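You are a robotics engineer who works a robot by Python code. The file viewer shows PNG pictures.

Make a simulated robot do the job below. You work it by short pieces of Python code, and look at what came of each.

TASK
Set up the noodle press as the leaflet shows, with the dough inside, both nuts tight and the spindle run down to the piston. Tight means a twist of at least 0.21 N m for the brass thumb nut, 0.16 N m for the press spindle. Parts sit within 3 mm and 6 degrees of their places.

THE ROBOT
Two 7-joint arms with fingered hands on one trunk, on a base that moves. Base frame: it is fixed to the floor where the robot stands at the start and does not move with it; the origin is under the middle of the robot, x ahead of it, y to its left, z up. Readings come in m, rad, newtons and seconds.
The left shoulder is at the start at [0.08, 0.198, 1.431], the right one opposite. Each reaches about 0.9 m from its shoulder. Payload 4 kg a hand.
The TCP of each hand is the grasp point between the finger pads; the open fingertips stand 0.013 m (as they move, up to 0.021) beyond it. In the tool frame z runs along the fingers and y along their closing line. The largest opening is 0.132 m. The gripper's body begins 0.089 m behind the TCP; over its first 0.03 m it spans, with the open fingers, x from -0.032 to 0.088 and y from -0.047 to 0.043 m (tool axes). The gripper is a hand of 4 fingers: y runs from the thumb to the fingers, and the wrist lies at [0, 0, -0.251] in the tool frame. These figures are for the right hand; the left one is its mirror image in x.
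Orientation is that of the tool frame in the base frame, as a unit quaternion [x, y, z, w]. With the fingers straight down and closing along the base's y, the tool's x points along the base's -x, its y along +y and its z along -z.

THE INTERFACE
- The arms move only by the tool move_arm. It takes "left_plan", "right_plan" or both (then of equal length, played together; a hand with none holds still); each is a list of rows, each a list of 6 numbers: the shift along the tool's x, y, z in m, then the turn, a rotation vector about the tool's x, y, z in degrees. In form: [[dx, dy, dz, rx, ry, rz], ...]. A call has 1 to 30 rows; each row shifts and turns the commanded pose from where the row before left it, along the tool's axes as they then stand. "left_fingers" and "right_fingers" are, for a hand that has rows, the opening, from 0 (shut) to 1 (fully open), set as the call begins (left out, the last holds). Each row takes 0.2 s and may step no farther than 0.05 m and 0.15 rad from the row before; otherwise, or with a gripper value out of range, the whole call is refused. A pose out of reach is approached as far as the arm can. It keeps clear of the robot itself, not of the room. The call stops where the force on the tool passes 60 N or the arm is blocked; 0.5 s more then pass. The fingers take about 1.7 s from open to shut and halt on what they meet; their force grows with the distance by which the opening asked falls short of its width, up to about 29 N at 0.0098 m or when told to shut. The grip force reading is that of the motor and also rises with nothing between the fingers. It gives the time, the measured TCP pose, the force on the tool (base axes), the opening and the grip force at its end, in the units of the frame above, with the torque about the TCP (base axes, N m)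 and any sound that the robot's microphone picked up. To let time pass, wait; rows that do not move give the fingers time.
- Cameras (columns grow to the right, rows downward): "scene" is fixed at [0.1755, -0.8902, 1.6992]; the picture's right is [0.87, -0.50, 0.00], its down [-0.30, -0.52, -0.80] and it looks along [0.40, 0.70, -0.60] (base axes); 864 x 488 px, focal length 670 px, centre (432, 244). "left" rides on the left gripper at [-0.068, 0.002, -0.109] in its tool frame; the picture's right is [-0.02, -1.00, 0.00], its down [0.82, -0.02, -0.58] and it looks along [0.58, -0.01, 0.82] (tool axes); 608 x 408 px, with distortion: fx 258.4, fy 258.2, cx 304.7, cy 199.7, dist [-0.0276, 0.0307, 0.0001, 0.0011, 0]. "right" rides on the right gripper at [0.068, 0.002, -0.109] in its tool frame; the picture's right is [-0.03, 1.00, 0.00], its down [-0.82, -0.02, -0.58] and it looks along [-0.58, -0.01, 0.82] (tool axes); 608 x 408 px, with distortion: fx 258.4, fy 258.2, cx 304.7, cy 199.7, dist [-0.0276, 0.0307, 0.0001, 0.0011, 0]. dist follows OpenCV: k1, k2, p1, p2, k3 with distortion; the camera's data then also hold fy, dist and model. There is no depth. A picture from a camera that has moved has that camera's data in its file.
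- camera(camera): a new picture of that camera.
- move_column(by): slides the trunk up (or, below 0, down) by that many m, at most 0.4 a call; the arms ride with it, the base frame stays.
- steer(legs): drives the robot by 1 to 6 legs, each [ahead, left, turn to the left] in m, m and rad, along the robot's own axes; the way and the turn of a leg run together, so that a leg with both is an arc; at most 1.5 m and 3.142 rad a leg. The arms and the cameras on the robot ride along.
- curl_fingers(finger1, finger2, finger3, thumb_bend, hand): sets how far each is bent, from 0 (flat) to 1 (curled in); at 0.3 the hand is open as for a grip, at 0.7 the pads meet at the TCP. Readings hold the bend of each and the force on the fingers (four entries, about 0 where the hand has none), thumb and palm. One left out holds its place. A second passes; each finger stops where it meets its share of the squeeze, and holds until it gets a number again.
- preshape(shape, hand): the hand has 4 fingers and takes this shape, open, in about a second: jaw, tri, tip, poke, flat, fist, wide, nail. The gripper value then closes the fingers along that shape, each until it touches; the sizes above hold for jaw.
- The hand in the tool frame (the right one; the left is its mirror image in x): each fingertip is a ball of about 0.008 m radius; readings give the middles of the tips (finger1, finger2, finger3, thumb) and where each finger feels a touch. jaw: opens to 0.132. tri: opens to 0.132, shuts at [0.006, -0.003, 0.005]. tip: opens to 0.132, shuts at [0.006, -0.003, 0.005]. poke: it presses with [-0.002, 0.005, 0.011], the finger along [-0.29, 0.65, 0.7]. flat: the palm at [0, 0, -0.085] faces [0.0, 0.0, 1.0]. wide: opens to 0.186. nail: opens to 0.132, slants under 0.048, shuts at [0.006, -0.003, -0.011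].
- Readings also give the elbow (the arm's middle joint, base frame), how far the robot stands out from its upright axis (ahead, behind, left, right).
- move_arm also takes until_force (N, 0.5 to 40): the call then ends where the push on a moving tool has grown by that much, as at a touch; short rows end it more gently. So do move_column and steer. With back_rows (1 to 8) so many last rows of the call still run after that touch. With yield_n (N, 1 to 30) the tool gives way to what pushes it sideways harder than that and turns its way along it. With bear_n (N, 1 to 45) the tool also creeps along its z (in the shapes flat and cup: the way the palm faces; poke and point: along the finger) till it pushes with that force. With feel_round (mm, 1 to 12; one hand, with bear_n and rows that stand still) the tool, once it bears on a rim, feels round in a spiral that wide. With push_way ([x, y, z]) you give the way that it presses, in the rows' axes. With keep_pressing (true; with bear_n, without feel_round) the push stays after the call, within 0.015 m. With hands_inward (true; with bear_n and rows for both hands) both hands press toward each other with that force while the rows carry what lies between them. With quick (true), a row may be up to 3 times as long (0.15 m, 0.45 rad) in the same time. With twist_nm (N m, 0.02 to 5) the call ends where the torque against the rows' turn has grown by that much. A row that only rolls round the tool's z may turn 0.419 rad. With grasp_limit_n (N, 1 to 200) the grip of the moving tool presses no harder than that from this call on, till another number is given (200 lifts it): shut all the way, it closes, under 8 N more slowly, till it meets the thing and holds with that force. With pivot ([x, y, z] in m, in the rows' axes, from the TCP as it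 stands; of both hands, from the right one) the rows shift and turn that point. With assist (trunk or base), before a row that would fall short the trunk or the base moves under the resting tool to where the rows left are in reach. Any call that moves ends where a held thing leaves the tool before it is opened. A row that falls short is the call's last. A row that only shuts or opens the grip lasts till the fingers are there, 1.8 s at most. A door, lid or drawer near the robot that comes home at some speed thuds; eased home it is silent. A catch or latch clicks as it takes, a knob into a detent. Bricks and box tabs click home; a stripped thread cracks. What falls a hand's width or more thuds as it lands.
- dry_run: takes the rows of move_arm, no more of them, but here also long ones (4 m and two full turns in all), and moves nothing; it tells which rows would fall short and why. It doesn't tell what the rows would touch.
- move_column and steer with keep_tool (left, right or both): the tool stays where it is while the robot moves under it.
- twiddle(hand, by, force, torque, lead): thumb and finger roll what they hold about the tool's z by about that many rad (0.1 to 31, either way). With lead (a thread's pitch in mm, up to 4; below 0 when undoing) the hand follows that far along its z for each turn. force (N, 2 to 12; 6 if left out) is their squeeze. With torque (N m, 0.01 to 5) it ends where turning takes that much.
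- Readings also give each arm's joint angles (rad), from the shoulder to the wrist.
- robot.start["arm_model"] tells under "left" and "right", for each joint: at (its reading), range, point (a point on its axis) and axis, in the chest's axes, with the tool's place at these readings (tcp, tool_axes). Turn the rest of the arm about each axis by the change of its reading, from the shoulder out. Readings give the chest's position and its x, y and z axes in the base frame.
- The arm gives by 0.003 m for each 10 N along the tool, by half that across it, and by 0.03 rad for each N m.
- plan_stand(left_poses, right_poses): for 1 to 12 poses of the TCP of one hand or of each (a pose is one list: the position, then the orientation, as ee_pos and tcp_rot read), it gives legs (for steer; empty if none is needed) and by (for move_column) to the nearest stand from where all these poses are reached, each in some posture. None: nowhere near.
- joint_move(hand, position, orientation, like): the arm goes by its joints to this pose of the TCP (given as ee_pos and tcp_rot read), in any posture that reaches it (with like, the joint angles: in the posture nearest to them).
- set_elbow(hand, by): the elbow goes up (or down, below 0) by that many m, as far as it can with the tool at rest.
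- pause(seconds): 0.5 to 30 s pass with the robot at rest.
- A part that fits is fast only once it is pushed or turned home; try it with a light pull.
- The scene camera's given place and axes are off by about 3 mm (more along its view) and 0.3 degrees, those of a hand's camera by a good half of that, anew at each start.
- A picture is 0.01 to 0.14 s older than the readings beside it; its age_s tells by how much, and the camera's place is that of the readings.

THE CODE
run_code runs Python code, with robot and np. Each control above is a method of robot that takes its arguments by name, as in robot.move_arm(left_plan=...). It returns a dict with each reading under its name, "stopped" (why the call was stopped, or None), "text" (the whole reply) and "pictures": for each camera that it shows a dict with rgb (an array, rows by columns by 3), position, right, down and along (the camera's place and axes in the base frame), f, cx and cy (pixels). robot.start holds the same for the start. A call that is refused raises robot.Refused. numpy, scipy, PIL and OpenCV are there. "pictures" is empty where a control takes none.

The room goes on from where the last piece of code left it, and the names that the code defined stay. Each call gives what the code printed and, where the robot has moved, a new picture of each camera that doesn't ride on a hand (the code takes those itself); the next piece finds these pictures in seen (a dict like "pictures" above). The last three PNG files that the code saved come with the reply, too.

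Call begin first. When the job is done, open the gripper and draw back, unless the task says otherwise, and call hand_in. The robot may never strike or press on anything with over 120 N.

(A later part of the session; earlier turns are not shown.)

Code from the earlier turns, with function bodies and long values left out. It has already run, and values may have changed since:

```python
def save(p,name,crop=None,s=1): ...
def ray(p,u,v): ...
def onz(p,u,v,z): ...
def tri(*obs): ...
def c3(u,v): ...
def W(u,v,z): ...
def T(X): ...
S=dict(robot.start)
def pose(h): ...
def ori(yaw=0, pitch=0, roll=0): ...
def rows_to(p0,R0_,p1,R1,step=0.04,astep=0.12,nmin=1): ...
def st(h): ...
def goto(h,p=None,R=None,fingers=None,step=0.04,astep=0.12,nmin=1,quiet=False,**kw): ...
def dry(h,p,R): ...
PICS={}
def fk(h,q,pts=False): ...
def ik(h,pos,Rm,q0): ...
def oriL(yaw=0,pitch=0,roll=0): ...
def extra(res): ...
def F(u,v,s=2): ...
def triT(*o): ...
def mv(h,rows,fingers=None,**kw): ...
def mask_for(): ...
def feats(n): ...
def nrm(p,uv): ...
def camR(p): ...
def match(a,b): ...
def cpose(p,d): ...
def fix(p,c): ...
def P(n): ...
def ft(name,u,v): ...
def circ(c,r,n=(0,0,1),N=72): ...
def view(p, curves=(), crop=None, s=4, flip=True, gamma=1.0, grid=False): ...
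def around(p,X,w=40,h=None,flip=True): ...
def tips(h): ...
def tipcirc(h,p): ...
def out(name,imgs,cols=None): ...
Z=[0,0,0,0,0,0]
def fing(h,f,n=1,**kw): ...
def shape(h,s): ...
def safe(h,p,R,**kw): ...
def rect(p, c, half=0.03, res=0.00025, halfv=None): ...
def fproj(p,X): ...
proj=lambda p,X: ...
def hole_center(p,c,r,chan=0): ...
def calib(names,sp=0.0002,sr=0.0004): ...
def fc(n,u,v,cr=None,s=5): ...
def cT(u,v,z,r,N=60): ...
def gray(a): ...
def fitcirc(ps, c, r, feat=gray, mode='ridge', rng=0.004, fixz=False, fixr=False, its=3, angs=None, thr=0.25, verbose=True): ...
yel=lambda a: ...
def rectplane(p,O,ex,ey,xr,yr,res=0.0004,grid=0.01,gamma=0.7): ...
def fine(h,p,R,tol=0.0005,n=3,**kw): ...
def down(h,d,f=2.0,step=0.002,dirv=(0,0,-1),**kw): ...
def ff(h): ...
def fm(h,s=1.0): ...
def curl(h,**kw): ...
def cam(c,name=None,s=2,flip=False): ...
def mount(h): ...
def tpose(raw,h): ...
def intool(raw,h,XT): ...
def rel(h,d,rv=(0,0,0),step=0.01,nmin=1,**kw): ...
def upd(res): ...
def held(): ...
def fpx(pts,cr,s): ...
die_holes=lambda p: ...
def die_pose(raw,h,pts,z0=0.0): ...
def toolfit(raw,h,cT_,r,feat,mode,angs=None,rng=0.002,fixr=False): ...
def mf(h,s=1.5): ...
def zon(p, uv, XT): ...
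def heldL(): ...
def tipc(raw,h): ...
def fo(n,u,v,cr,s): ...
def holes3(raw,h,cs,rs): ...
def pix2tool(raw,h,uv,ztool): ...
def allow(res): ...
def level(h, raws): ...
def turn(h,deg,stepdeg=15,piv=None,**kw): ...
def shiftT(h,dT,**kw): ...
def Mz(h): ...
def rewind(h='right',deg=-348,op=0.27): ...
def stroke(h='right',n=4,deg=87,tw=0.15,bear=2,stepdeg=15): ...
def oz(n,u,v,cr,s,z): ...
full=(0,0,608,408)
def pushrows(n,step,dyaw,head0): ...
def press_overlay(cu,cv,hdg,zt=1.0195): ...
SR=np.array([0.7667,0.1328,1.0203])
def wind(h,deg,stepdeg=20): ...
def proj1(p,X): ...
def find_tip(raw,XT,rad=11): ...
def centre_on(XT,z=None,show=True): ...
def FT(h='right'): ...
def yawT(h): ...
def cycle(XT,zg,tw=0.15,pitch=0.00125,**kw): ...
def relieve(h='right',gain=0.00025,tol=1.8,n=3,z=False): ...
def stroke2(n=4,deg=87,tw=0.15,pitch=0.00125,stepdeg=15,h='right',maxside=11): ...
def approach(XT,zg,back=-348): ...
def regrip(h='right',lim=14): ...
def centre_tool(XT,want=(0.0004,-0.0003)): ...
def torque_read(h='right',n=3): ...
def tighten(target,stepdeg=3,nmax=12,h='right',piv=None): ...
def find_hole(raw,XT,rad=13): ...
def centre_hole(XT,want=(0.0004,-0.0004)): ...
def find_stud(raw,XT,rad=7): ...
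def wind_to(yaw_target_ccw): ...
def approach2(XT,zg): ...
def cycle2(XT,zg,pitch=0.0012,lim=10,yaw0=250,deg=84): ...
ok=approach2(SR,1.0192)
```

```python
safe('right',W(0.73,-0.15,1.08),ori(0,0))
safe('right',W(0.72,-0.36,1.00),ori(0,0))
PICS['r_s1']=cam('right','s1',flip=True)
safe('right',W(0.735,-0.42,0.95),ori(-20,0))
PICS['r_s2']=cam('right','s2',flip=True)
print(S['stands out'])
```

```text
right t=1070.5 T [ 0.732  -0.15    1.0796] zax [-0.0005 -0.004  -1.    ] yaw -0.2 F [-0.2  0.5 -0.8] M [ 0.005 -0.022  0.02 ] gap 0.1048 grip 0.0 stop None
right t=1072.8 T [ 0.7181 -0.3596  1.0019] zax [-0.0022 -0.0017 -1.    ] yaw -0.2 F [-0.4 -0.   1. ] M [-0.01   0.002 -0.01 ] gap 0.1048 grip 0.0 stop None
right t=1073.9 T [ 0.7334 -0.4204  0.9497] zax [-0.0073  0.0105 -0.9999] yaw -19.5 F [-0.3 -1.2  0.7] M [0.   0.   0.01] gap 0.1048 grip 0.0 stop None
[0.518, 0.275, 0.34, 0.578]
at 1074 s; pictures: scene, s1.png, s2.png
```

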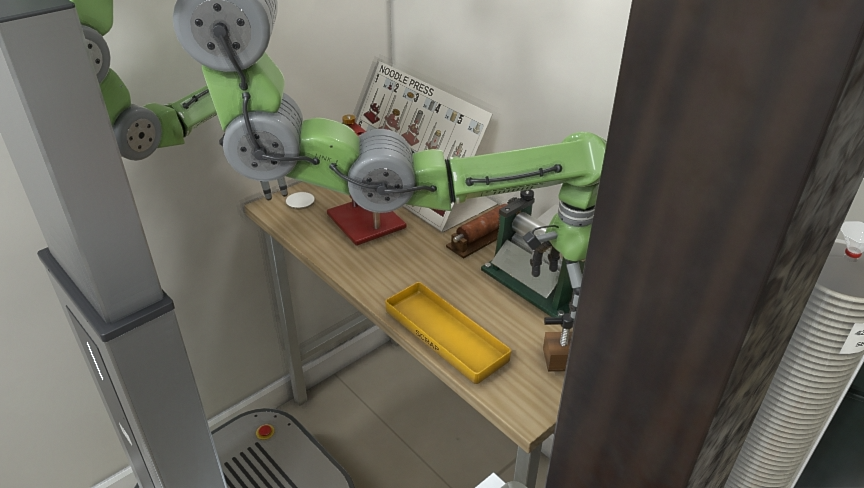

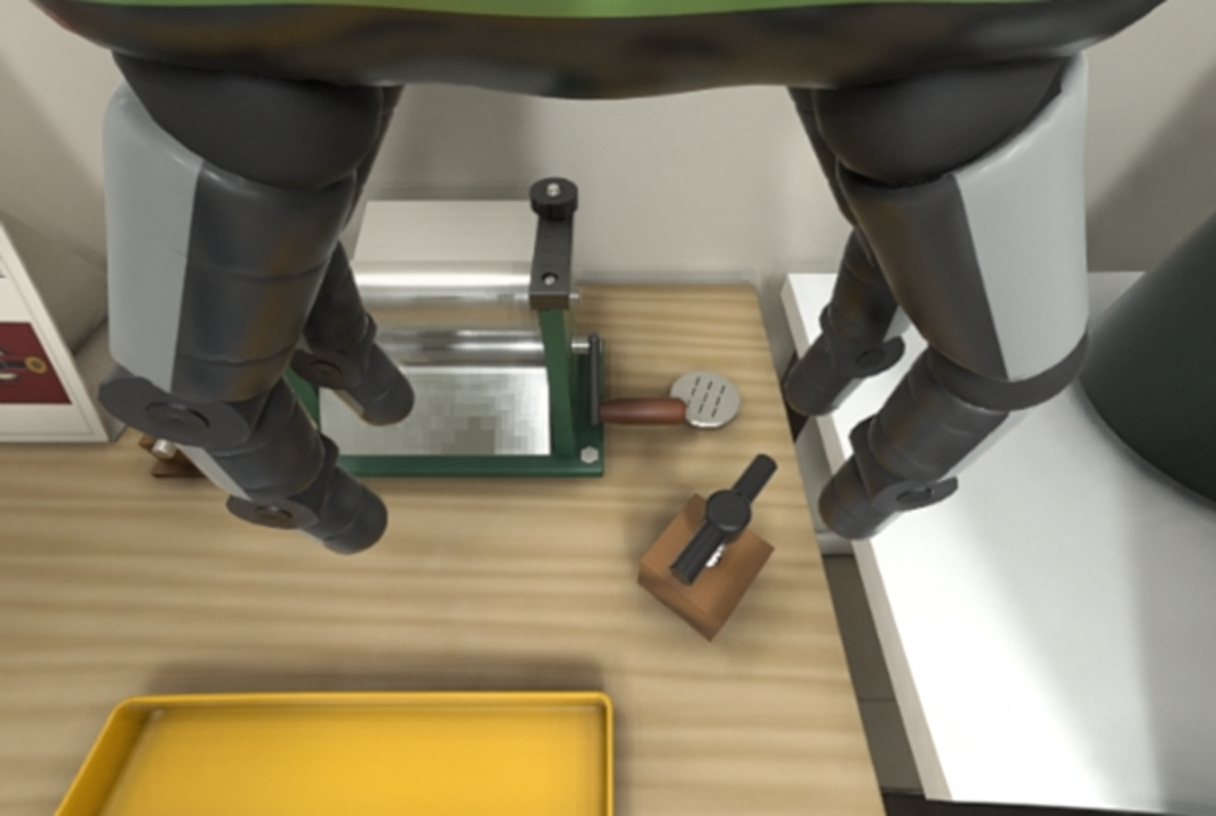

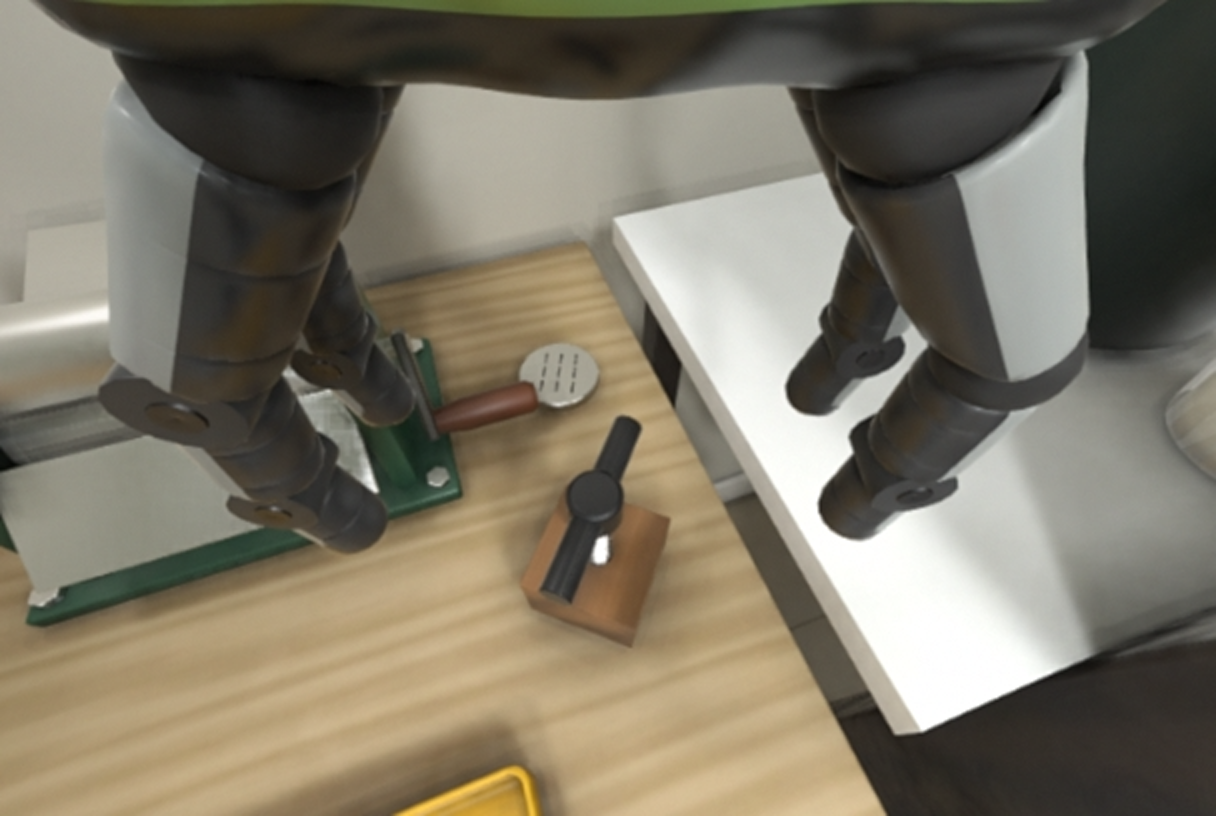

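```python
hub=triT(fo('r_s1',728,509,full,2),fo('r_s2',594,495,full,2)); print('hub',hub)
e1=triT(fo('r_s1',767,459,full,2),fo('r_s2',628,420,full,2)); print('e1',e1)
e2=triT(fo('r_s1',682,574,full,2),fo('r_s2',555,593,full,2)); print('e2',e2)
print('block',triT(fo('r_s1',774,548,full,2),fo('r_s2',670,518,full,2)),triT(fo('r_s1',711,635,full,2),fo('r_s2',632,642,full,2)))
d=e1[0]-e2[0]; print(np.linalg.norm(d),np.degrees(np.arctan2(d[1],d[0])))
h=hub[0]
c=[cT(h[0],h[1],h[2],0.012),cT(h[0],h[1],0.802,0.006)]
out('v',[view(P('r_s1'),c,(305,215,405,330),8),view(P('r_s2'),c,(250,200,350,330),8)],2)
```

```text
hub (array([ 0.7517, -0.422 ,  0.8847]), array([0., 0.]))
e1 (array([ 0.7802, -0.4476,  0.8817]), array([0.1, 0.1]))
e2 (array([ 0.7242, -0.3976,  0.8774]), array([0.7, 0.7]))
block (array([ 0.7532, -0.4602,  0.8276]), array([0.4, 0.4])) (array([ 0.7167, -0.4269,  0.7805]), array([0.1, 0.1]))
0.07527449245869826 -41.73151658341647
at 1074 s; pictures: v.png
```

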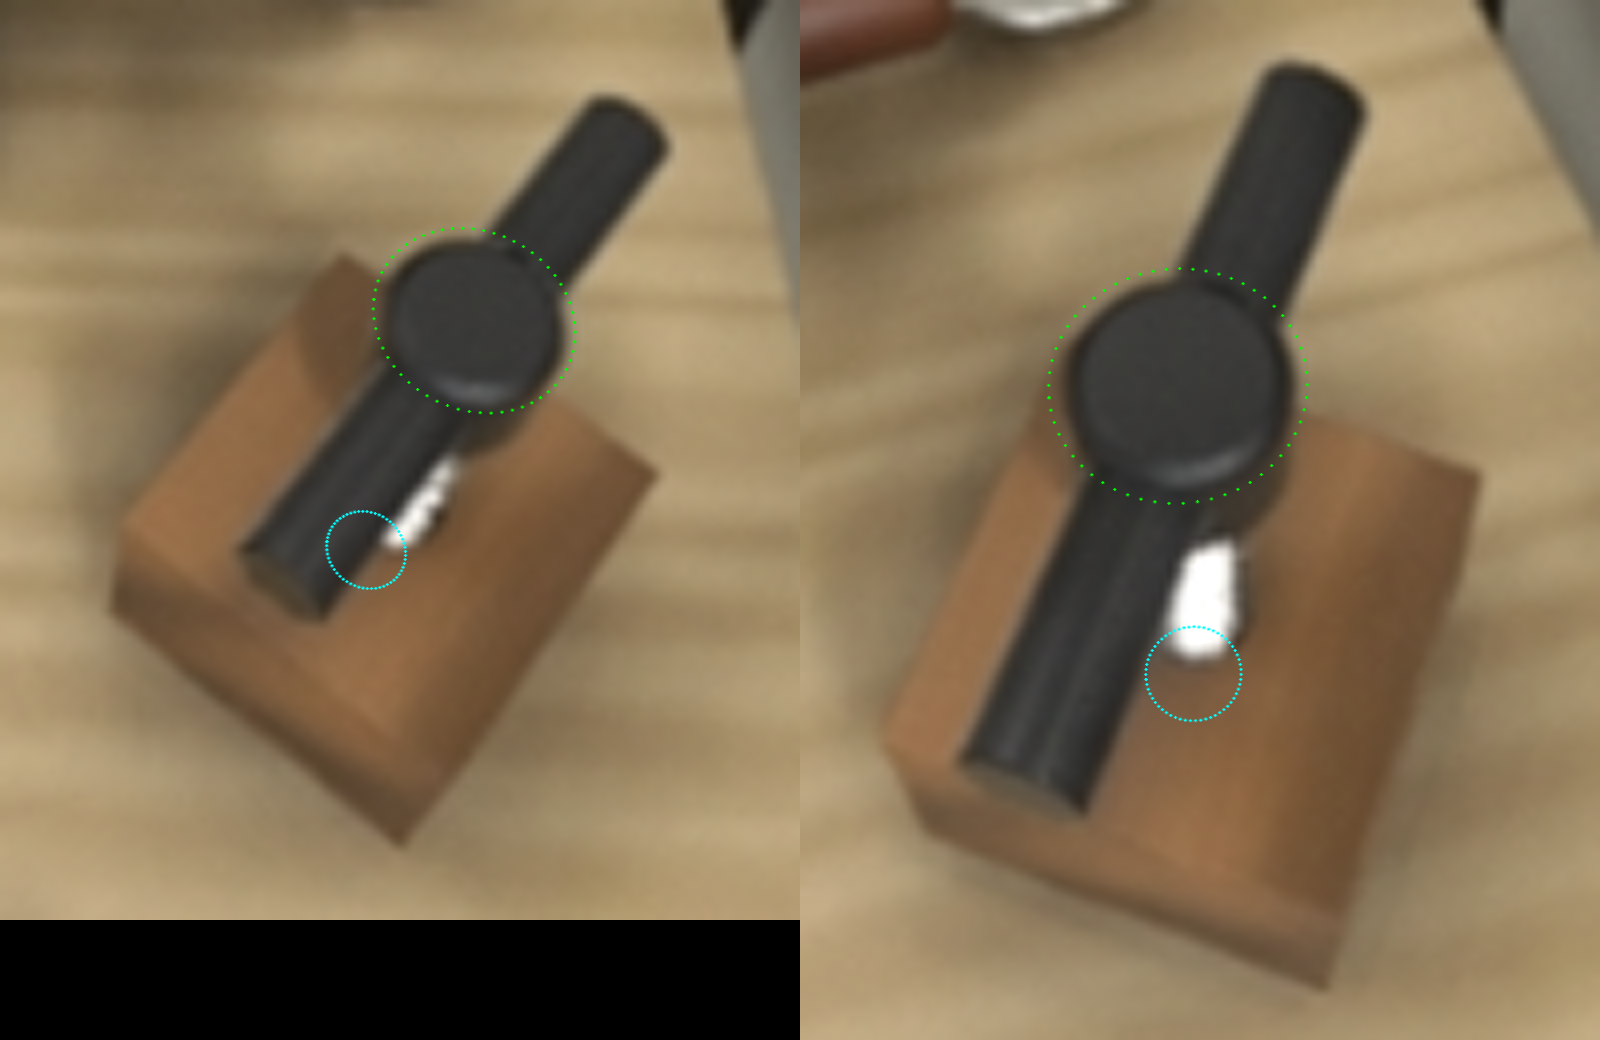

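```python
print(S["right joints allow a turn about the tool's z of"])
safe('right',W(0.74,-0.42,0.945),ori(40,0))
PICS['r_s3']=cam('right')
wind('right',160,20)
safe('right',W(0.745,-0.40,0.945),ori(-120,0))
PICS['r_s4']=cam('right')
c=[cT(h[0],h[1],h[2],0.0105),cT(h[0],h[1],0.802,0.006)]
cr3=(240,190,380,330)
out('v',[view(P('r_s3'),c,cr3,7),view(P('r_s4'),c,cr3,7)],2)
```

```text
[2.618, -3.665]
right t=1076.1 T [ 0.7426 -0.4195  0.9444] zax [ 0.0063 -0.0006 -1.    ] yaw 39.7 F [ 0.  -0.4 -1.2] M [-0.019  0.005 -0.01 ] gap 0.1048 grip 0.1 stop None
right t=1078.9 T [ 0.7446 -0.3992  0.9443] zax [ 0.0032 -0.0073 -1.    ] yaw -119.8 F [ 0.4 -1.  -0.2] M [-0.002 -0.01   0.   ] gap 0.1048 grip 0.1 stop None
at 1079 s; pictures: scene, v.png
```

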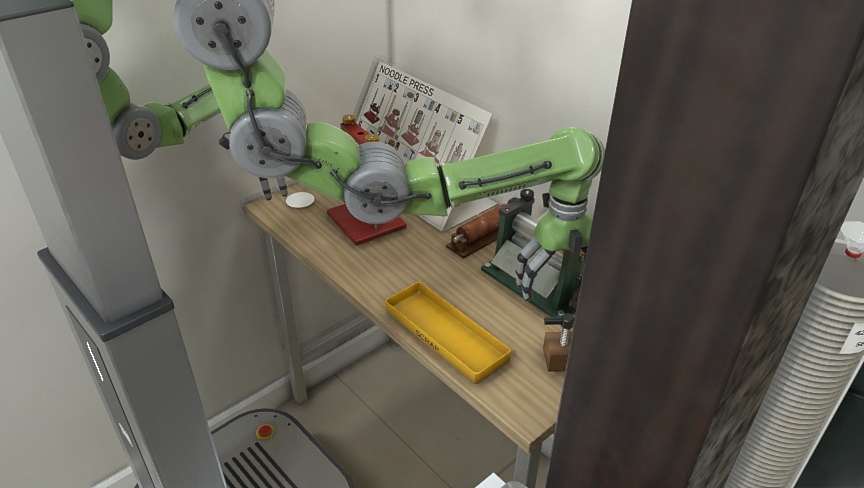

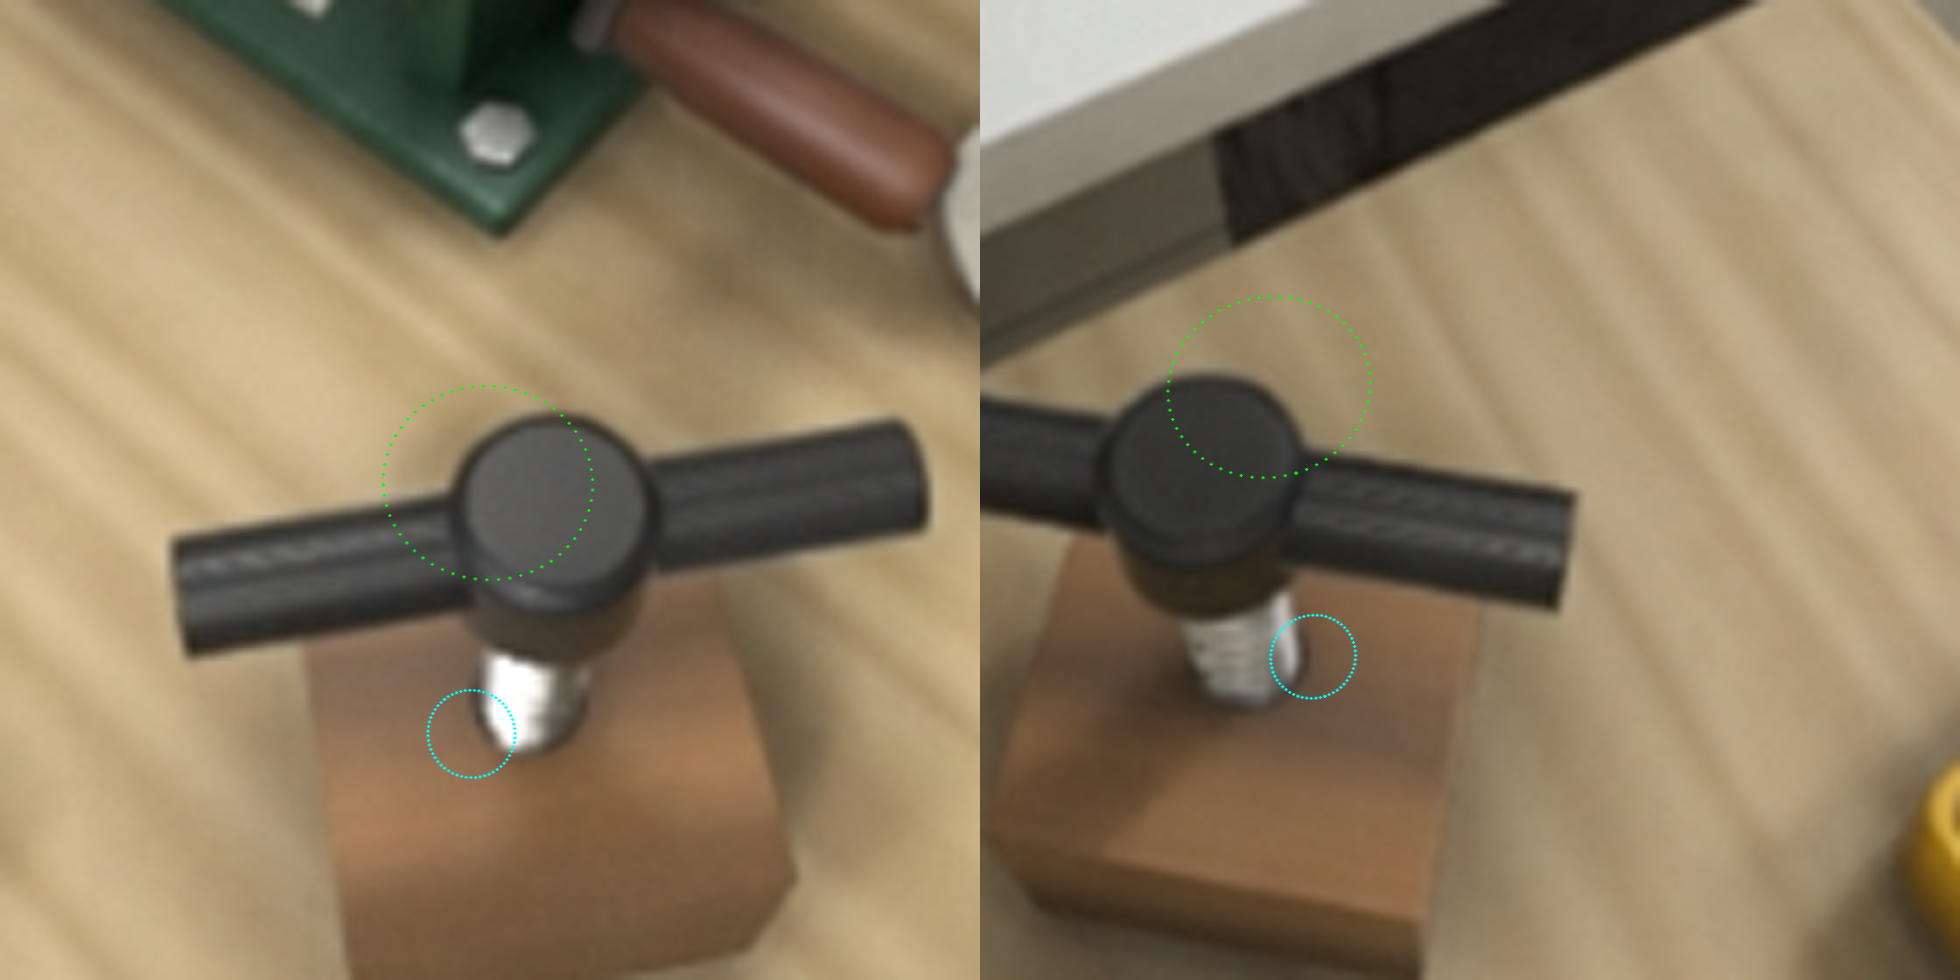

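```python
hub=triT(fo('r_s1',728,509,full,2),fo('r_s2',594,495,full,2),fo('r_s3',554,503,cr3,7),fo('r_s4',1203-980,457,cr3,7)); print('hub',hub)
print(triT(fo('r_s3',554,503,cr3,7),fo('r_s4',1203-980,457,cr3,7)))
e2=triT(fo('r_s3',181,598,cr3,7),fo('r_s4',1568-980,551,cr3,7)); print('bar end axis',e2)
print('shaft foot',triT(fo('r_s3',531,708,cr3,7),fo('r_s4',1252-980,662,cr3,7)))
h=hub[0]
zb=e2[0][2]
e1=oz('r_s3',912,475,cr3,7,zb); print(e1, np.degrees(np.arctan2(*(e1-e2[0])[1::-1])), np.linalg.norm(e1-e2[0]), (e1+e2[0])/2)
c=[cT(h[0],h[1],h[2],0.0105),cT(h[0],h[1],h[2]-0.024,0.0105),cT(h[0],h[1],0.802,0.006),np.linspace(W(*e1),W(*e2[0]),40)]
out('v',[view(P('r_s3'),c,cr3,6.5),view(P('r_s4'),c,cr3,6.5)],2)
```

```text
hub (array([ 0.7592, -0.4254,  0.8692]), array([1. , 1.1, 0.6, 0.2]))
(array([ 0.7595, -0.4255,  0.8696]), array([0.2, 0.2]))
bar end axis (array([ 0.7287, -0.398 ,  0.8606]), array([0., 0.]))
shaft foot (array([ 0.7596, -0.4262,  0.8011]), array([0.3, 0.3]))
[ 0.7916 -0.454   0.8606] -41.63889146049624 0.0842295096665527 [ 0.7601 -0.426   0.8606]
at 1079 s; pictures: v.png
```

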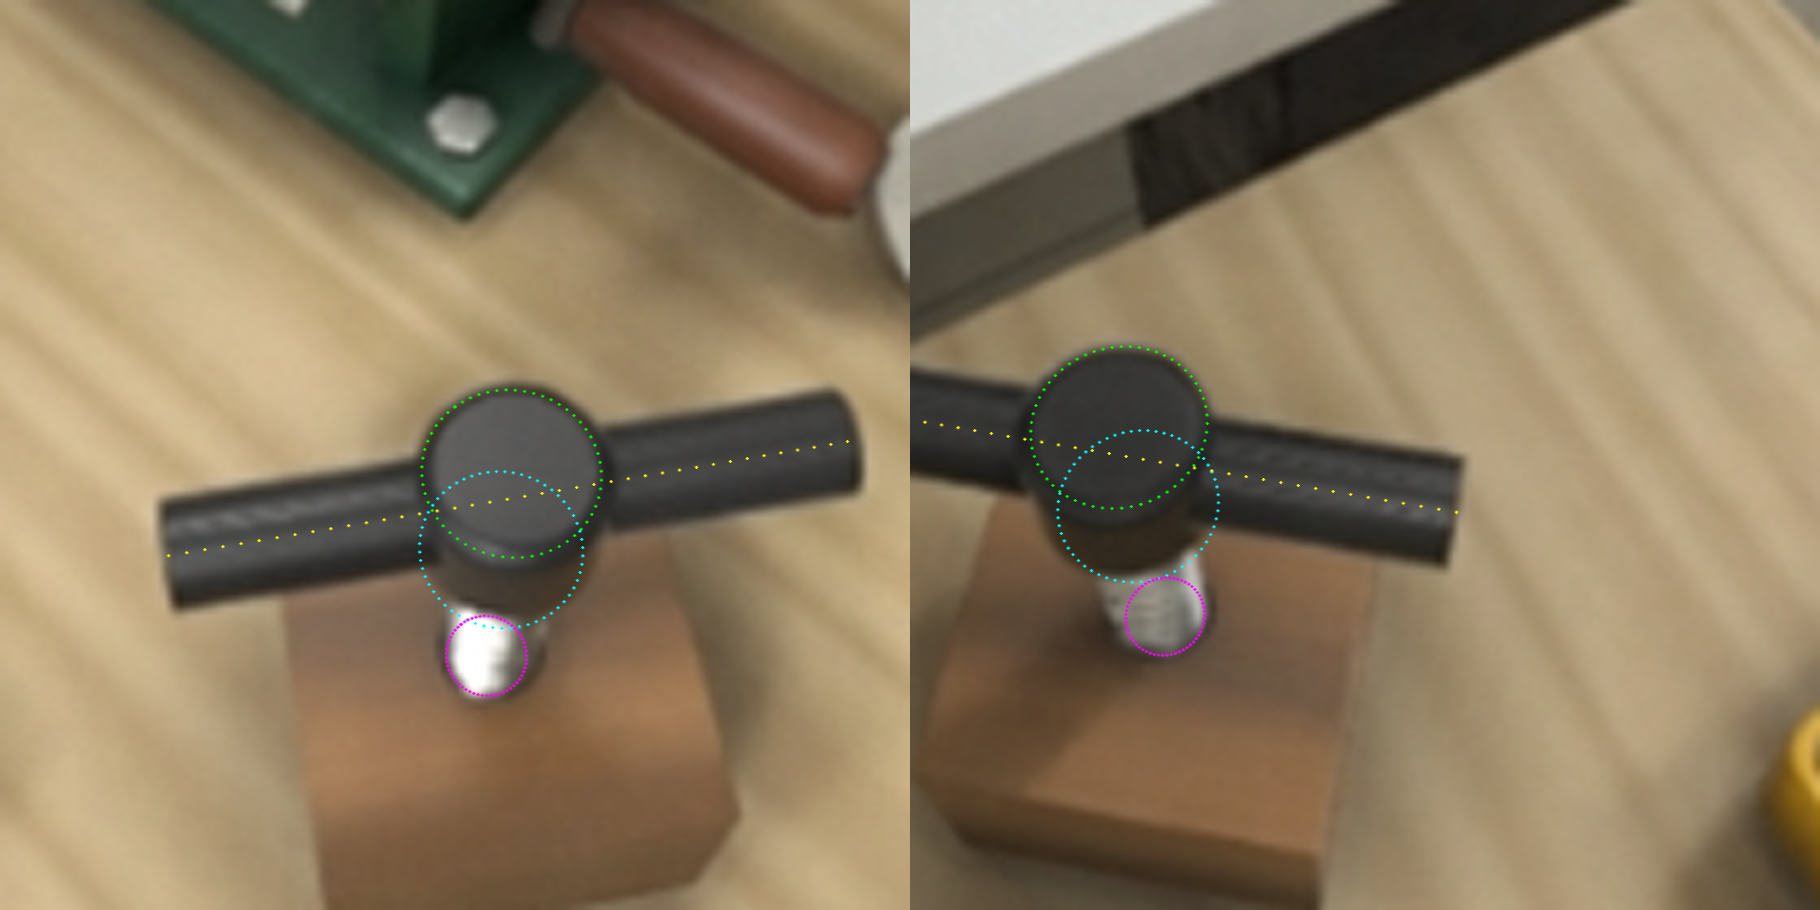

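```python
SP=np.array([0.7596,-0.4258,0.8695])
wind('right',-78,20)
safe('right',W(SP[0],SP[1],0.925),ori(-41.6,0),fingers=0.35,step=0.02)
safe('right',W(SP[0],SP[1],0.893),ori(-41.6,0),step=0.01)
raw=cam('right'); PICS['r_t']=raw
p_,R_=tpose(raw,'right')[:2]
def toolcurve(raw,pts):
    p_,R_=tpose(raw,'right')[:2]
    Rm=R_.as_matrix() if hasattr(R_,'as_matrix') else R_
    return np.array([np.array(p_)+Rm@np.array(q) for q in pts])
def toolcirc(raw,x,y,z,r,n=48):
    return toolcurve(raw,[(x+r*np.cos(a),y+r*np.sin(a),z) for a in np.linspace(0,2*np.pi,n)])
zt=T(np.array(p_))[2]-SP[2]
c=[toolcirc(raw,0,0,zt,0.0105),toolcurve(raw,[(x,0,zt+0.009) for x in np.linspace(-0.042,0.042,40)])]
out('v',[view(P('r_t'),c,(240,160,370,320),6)])
print(zt)
```

```text
right t=1081.1 T [ 0.7594 -0.423   0.9265] zax [-0.001  -0.0062 -1.    ] yaw -42.0 F [ 0.1 -0.5 -0.3] M [0.036 0.022 0.02 ] gap 0.0621 grip 0.0 stop None
right t=1082.6 T [ 0.7584 -0.4285  0.8918] zax [ 0.0001  0.0045 -1.    ] yaw -41.7 F [ 0.7 -0.3 -0.5] M [-0.014 -0.017  0.   ] gap 0.0451 grip 0.0 stop None
0.02166213276895479
at 1083 s; pictures: scene, v.png
```

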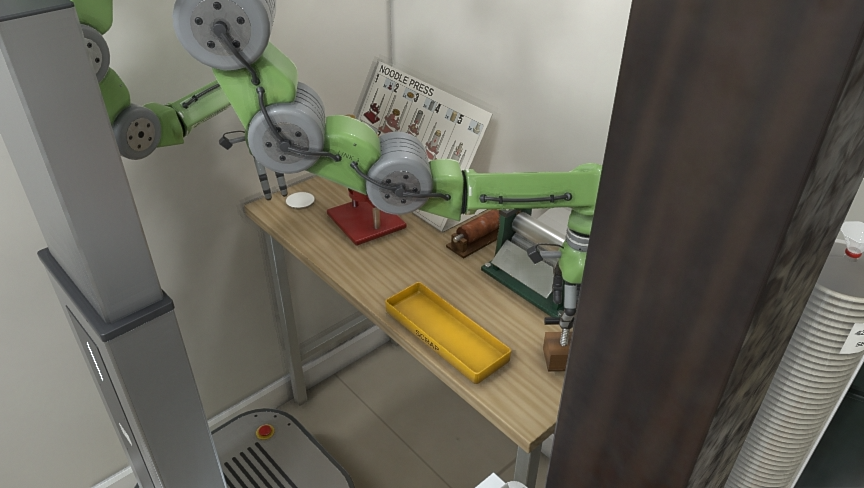

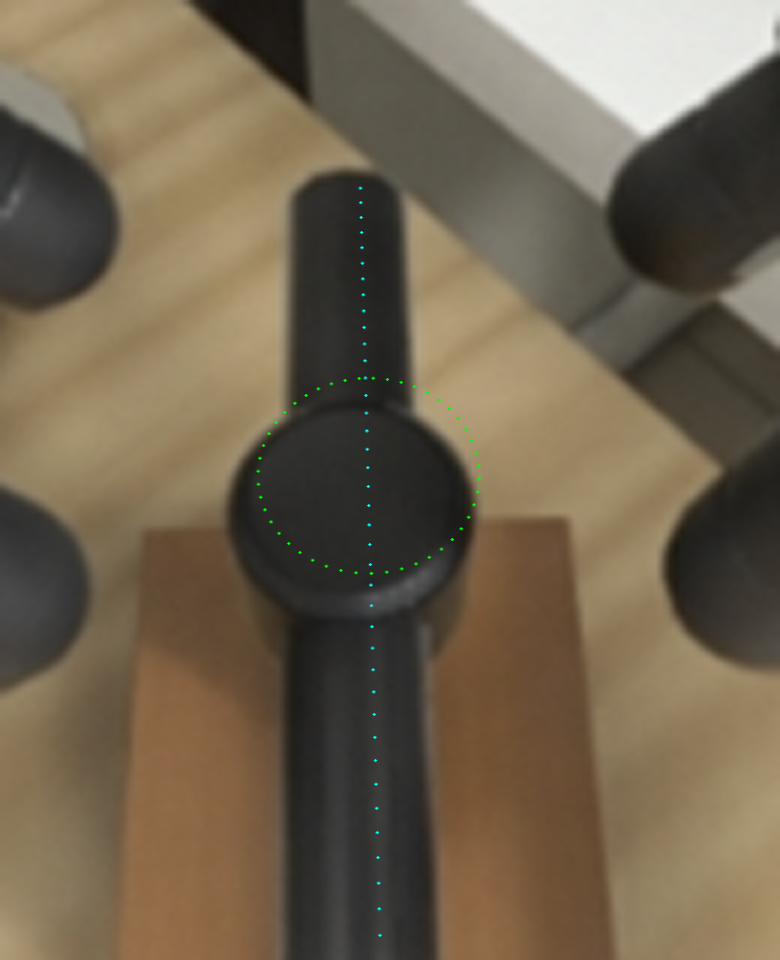

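```python
mv('right',[[0.0024,0.0015,0,0,0,0],Z],None); z1=S['right_ee_pos'][2]
down('right',(0.8915+z1)/2-0.8657,2.5,0.002)
raw=cam('right'); PICS['r_t']=raw
p_=tpose(raw,'right')[0]; zt=(T(np.array(p_))[2]+S['right_ee_pos'][2])/2-SP[2]; print(zt)
c=[toolcirc(raw,0,0,zt,0.0105),toolcurve(raw,[(x,0,zt+0.009) for x in np.linspace(-0.042,0.042,40)]),toolcirc(raw,0.042,0,zt+0.009,0.0005)]
out('v',[view(P('r_t'),c,(240,140,370,320),6)])
```

```text
right t=1086.1 T [ 0.7577 -0.4269  0.8649] zax [ 0.0019  0.0035 -1.    ] yaw -41.7 F [-0.4  0.2 -0.1] M [-0.012 -0.007  0.02 ] gap 0.0451 grip 0.0 stop None
-0.004403917561811355
at 1086 s; pictures: scene, v.png
```

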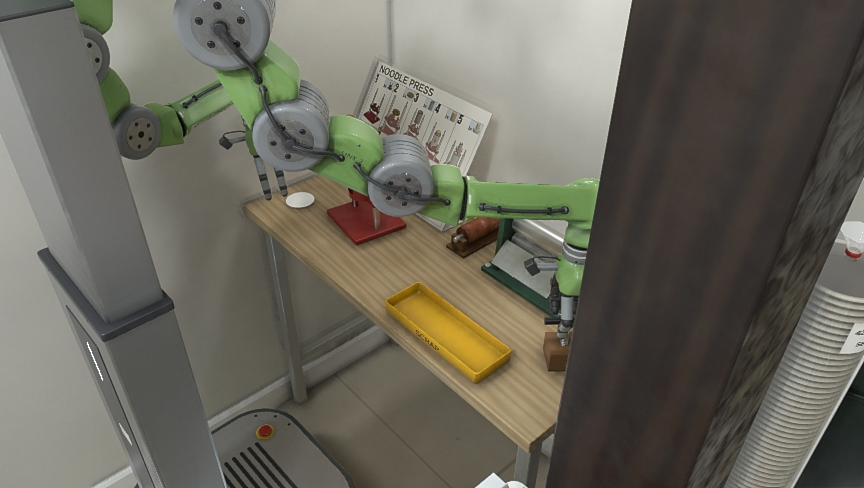

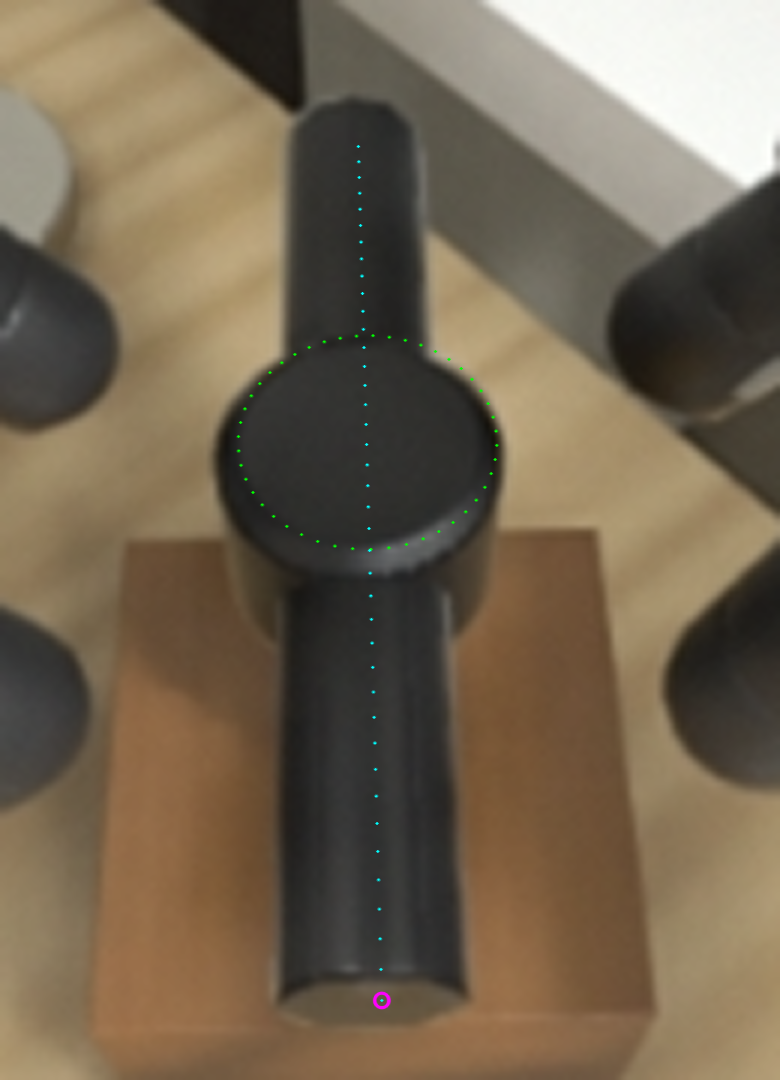

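```python
mv('right',[[0,0.0005,0,0,0,0],Z],None)
mv('right',[Z]*4,0.0,grasp_limit_n=16)
mv('right',[Z]*3,None)
st('right'); ff('right'); print(S.get('right_touch')); f=mf('right',0.6)
if np.hypot(f[0],f[1])>1.2: relieve(tol=1.0,n=2)
mv('right',[[0,0,-0.002,0,0,0]]*5,None,until_force=6)
st('right'); ff('right'); mf('right',0.8)
PICS['r_t']=cam('right')
out('v',[view(P('r_t'),[],(240,140,370,330),6)])
```

```text
right t=1090.1 T [ 0.7576 -0.4252  0.8633] zax [ 0.0019  0.0035 -1.    ] yaw -41.7 F [-0.2  0.5 -0.5] M [ 0.007  0.029 -0.01 ] gap 0.0053 grip 16.0 stop None
right tips [[0.0178, 0.0147, 0.0046], [-0.0186, 0.0121, 0.0046], [-0.0177, -0.011, 0.0045], [0.0194, -0.0086, 0.0046]] ff [15.1, 14.0, 13.0, 0.0, 16.2, 0.0] bend [0.66, 0.68, 0.69, 0.7]
[[0.0194, 0.0094, 0.0045], [-0.0182, 0.0076, 0.0041], [-0.0192, -0.0061, 0.003], [0.0177, -0.0034, 0.004]]
mean F(T) [ 0.    0.01 -0.09] M [ 0.017  0.027 -0.03 ]
right t=1092.2 T [ 0.7594 -0.425   0.876 ] zax [ 0.0019  0.0035 -1.    ] yaw -41.7 F [-0.5 -0.2  0. ] M [ 0.029 -0.007  0.   ] gap 0.0051 grip 16.1 stop None
right tips [[0.0173, 0.0141, 0.005], [-0.0186, 0.0121, 0.0046], [-0.0177, -0.011, 0.0045], [0.0194, -0.0086, 0.0046]] ff [15.1, 14.1, 13.2, 0.0, 16.0, 0.0] bend [0.66, 0.68, 0.69, 0.7]
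mean F(T) [-0.19 -0.14 -1.52] M [ 0.025 -0.026  0.01 ]
at 1093 s; pictures: scene, v.png
```

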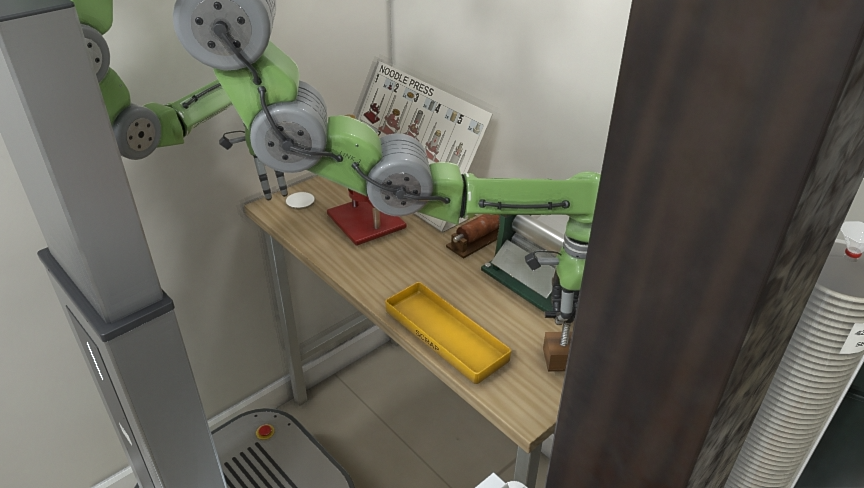

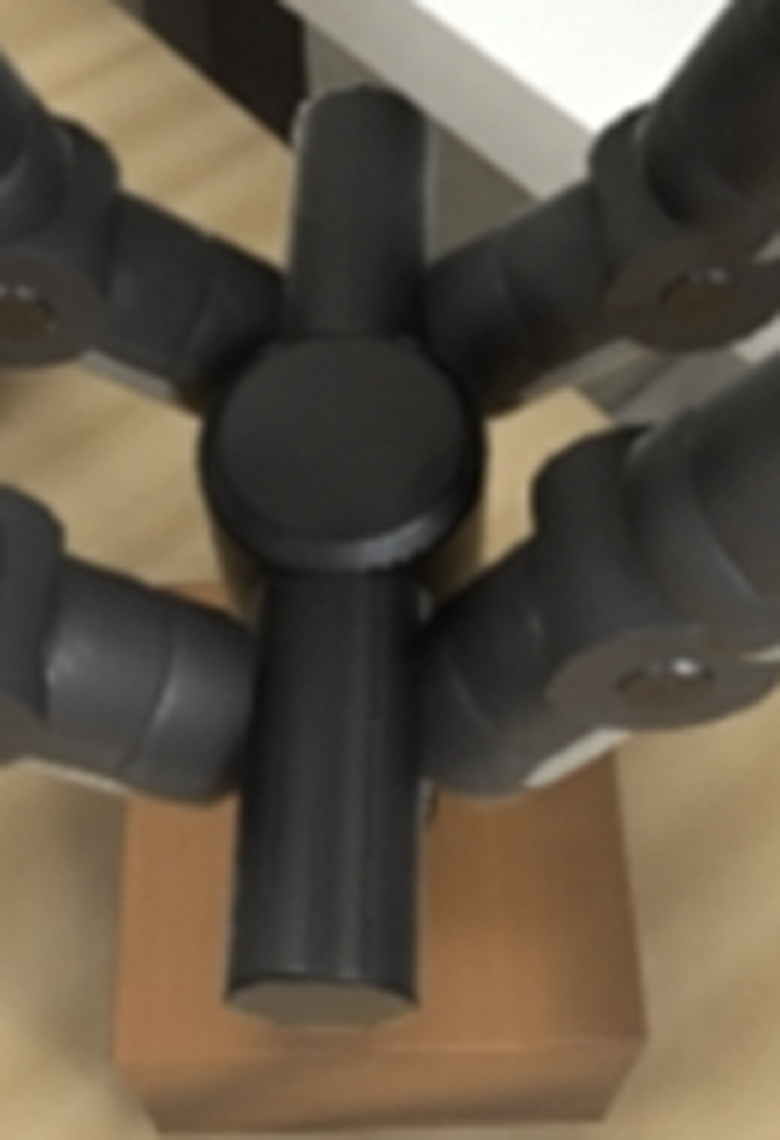

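```python
mv('right',[[0,0,-0.003,0,0,0]]*16,None,until_force=4)
st('right'); ff('right'); mf('right',0.6)
PICS['r_t']=cam('right')
sc=cam('scene'); PICS['s_a']=sc
from PIL import Image
Image.fromarray(sc['rgb'][250:390,510:600]).resize((630,980),Image.BICUBIC).save('sc.png')
out('v',[view(P('r_t'),[],(240,140,370,350),5)])
```

```text
right t=1096.6 T [ 0.7587 -0.4251  0.9235] zax [ 0.0019  0.0035 -1.    ] yaw -41.7 F [-0.9 -0.3 -0.8] M [-0.025  0.026  0.01 ] gap 0.0054 grip 15.9 stop None
right tips [[0.0173, 0.0141, 0.005], [-0.0186, 0.0121, 0.0046], [-0.0177, -0.011, 0.0045], [0.0191, -0.0095, 0.0052]] ff [15.5, 14.5, 13.5, 0.1, 16.1, 0.0] bend [0.66, 0.68, 0.69, 0.7]
mean F(T) [-0.19 -0.31 -1.7 ] M [ 0.027 -0.017 -0.02 ]
at 1097 s; pictures: scene, sc.png, v.png
```

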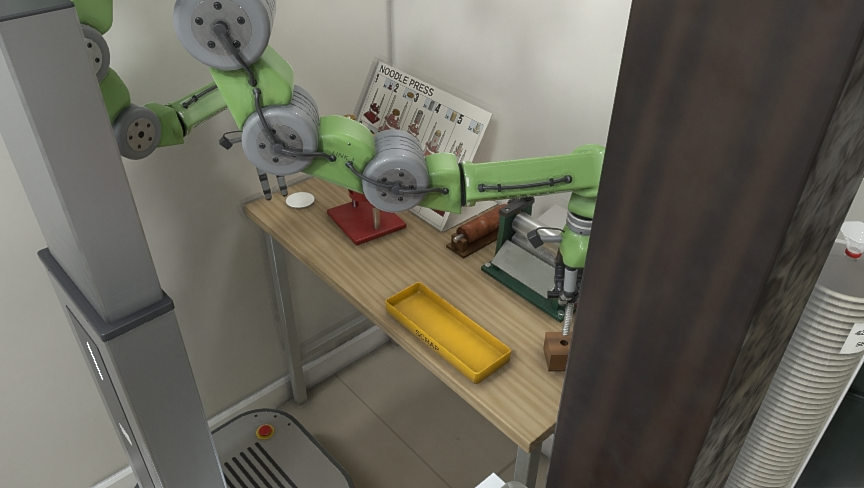

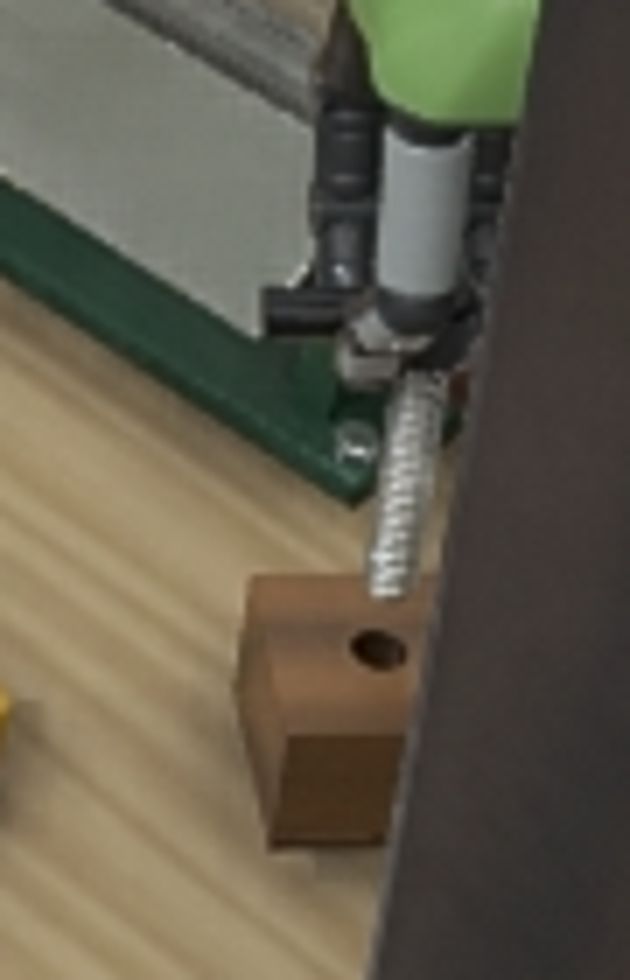

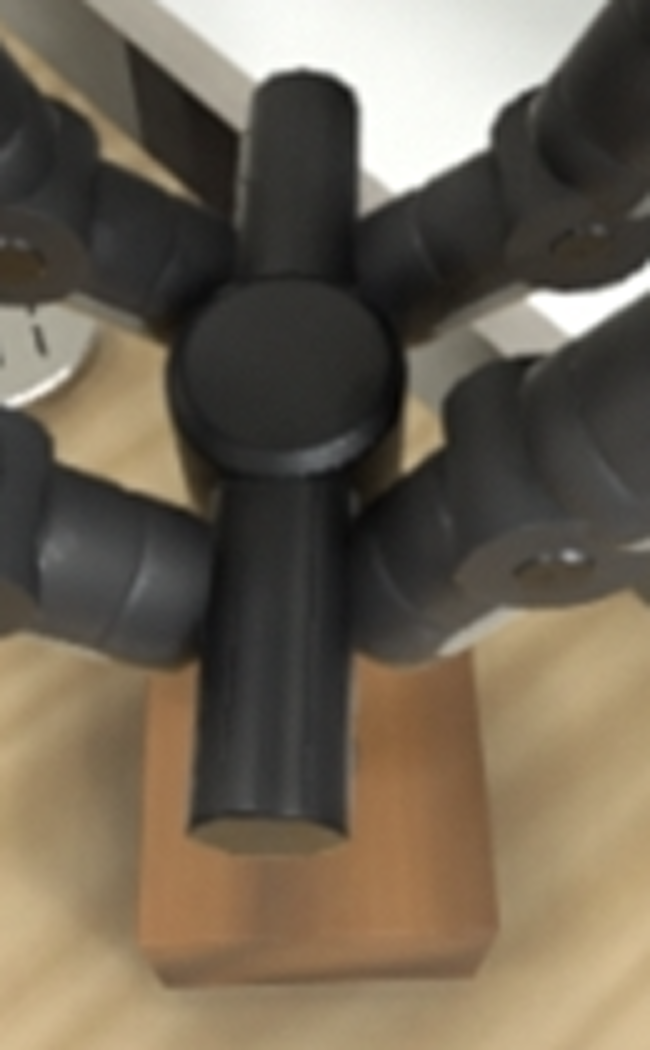

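```python
safe('right',W(0.745,-0.41,1.05),ori(-41.6,0),step=0.025)
safe('left',W(0.69,0.335,0.90),oriL(-45,5),step=0.02)
safe('left',W(0.70,0.334,1.045),oriL(-58,8),step=0.02); print(S['stands out'])
safe('right',W(0.715,-0.10,1.13),ori(-20,0),step=0.03)
safe('right',W(0.72,0.06,1.135),ori(0,0),step=0.025)
print(dry('right',W(0.776,0.188,1.135),ori(0,0)).split('\n')[0])
ff('right')
PICS['l_v']=cam('left','lv',flip=True)
```

```text
right t=1099.0 T [ 0.743  -0.4099  1.0509] zax [-0.0018 -0.0036 -1.    ] yaw -41.2 F [ 0.1  0.6 -1.5] M [-0.012 -0.007 -0.01 ] gap 0.0056 grip 15.7 stop None
left t=1100.9 T [0.6903 0.3357 0.8963] zax [ 0.058  -0.0601 -0.9965] yaw 134.9 F [ 0.1  0.2 -0.2] M [-0.005 -0.019 -0.01 ] gap 0.0911 grip 0.1 stop None
left t=1103.0 T [0.6989 0.3326 1.044 ] zax [ 0.0782 -0.12   -0.9897] yaw 122.1 F [-0.9  0.7 -0.2] M [ 0.    -0.041 -0.03 ] gap 0.0911 grip 0.0 stop None
[0.53, 0.275, 0.356, 0.546]
NOT MOVED: right hand would fall short: row 5, 6 (row 5: joint 3, 6 at its end (1 is at the shoulder); short by 0.01 m and 0.017 rad; no clear posture reaches the last pose from here; it does with the base -0.071 m ahead and 0.071 to the left; it does with the tool turned by [0.262, -0.035, 0.0] rad about the base axes; with assist the robot looks for a place from which the rows are in reach)
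NOT MOVED: right hand would fall short: row 7 (row 7: joint 3, 6 at its end (1 is at the shoulder); short by 0.029 m and 0.052 rad; another posture of the arm reaches the last pose; with assist the robot looks for a place from which the rows are in reach)
every row is in reach
right tips [[0.0173, 0.0141, 0.005], [-0.0186, 0.0121, 0.0046], [-0.0177, -0.011, 0.0045], [0.0179, -0.0089, 0.0052]] ff [16.2, 14.9, 13.4, 0.0, 16.9, 0.1] bend [0.67, 0.68, 0.69, 0.7]
at 1103 s; pictures: scene, lv.png
```

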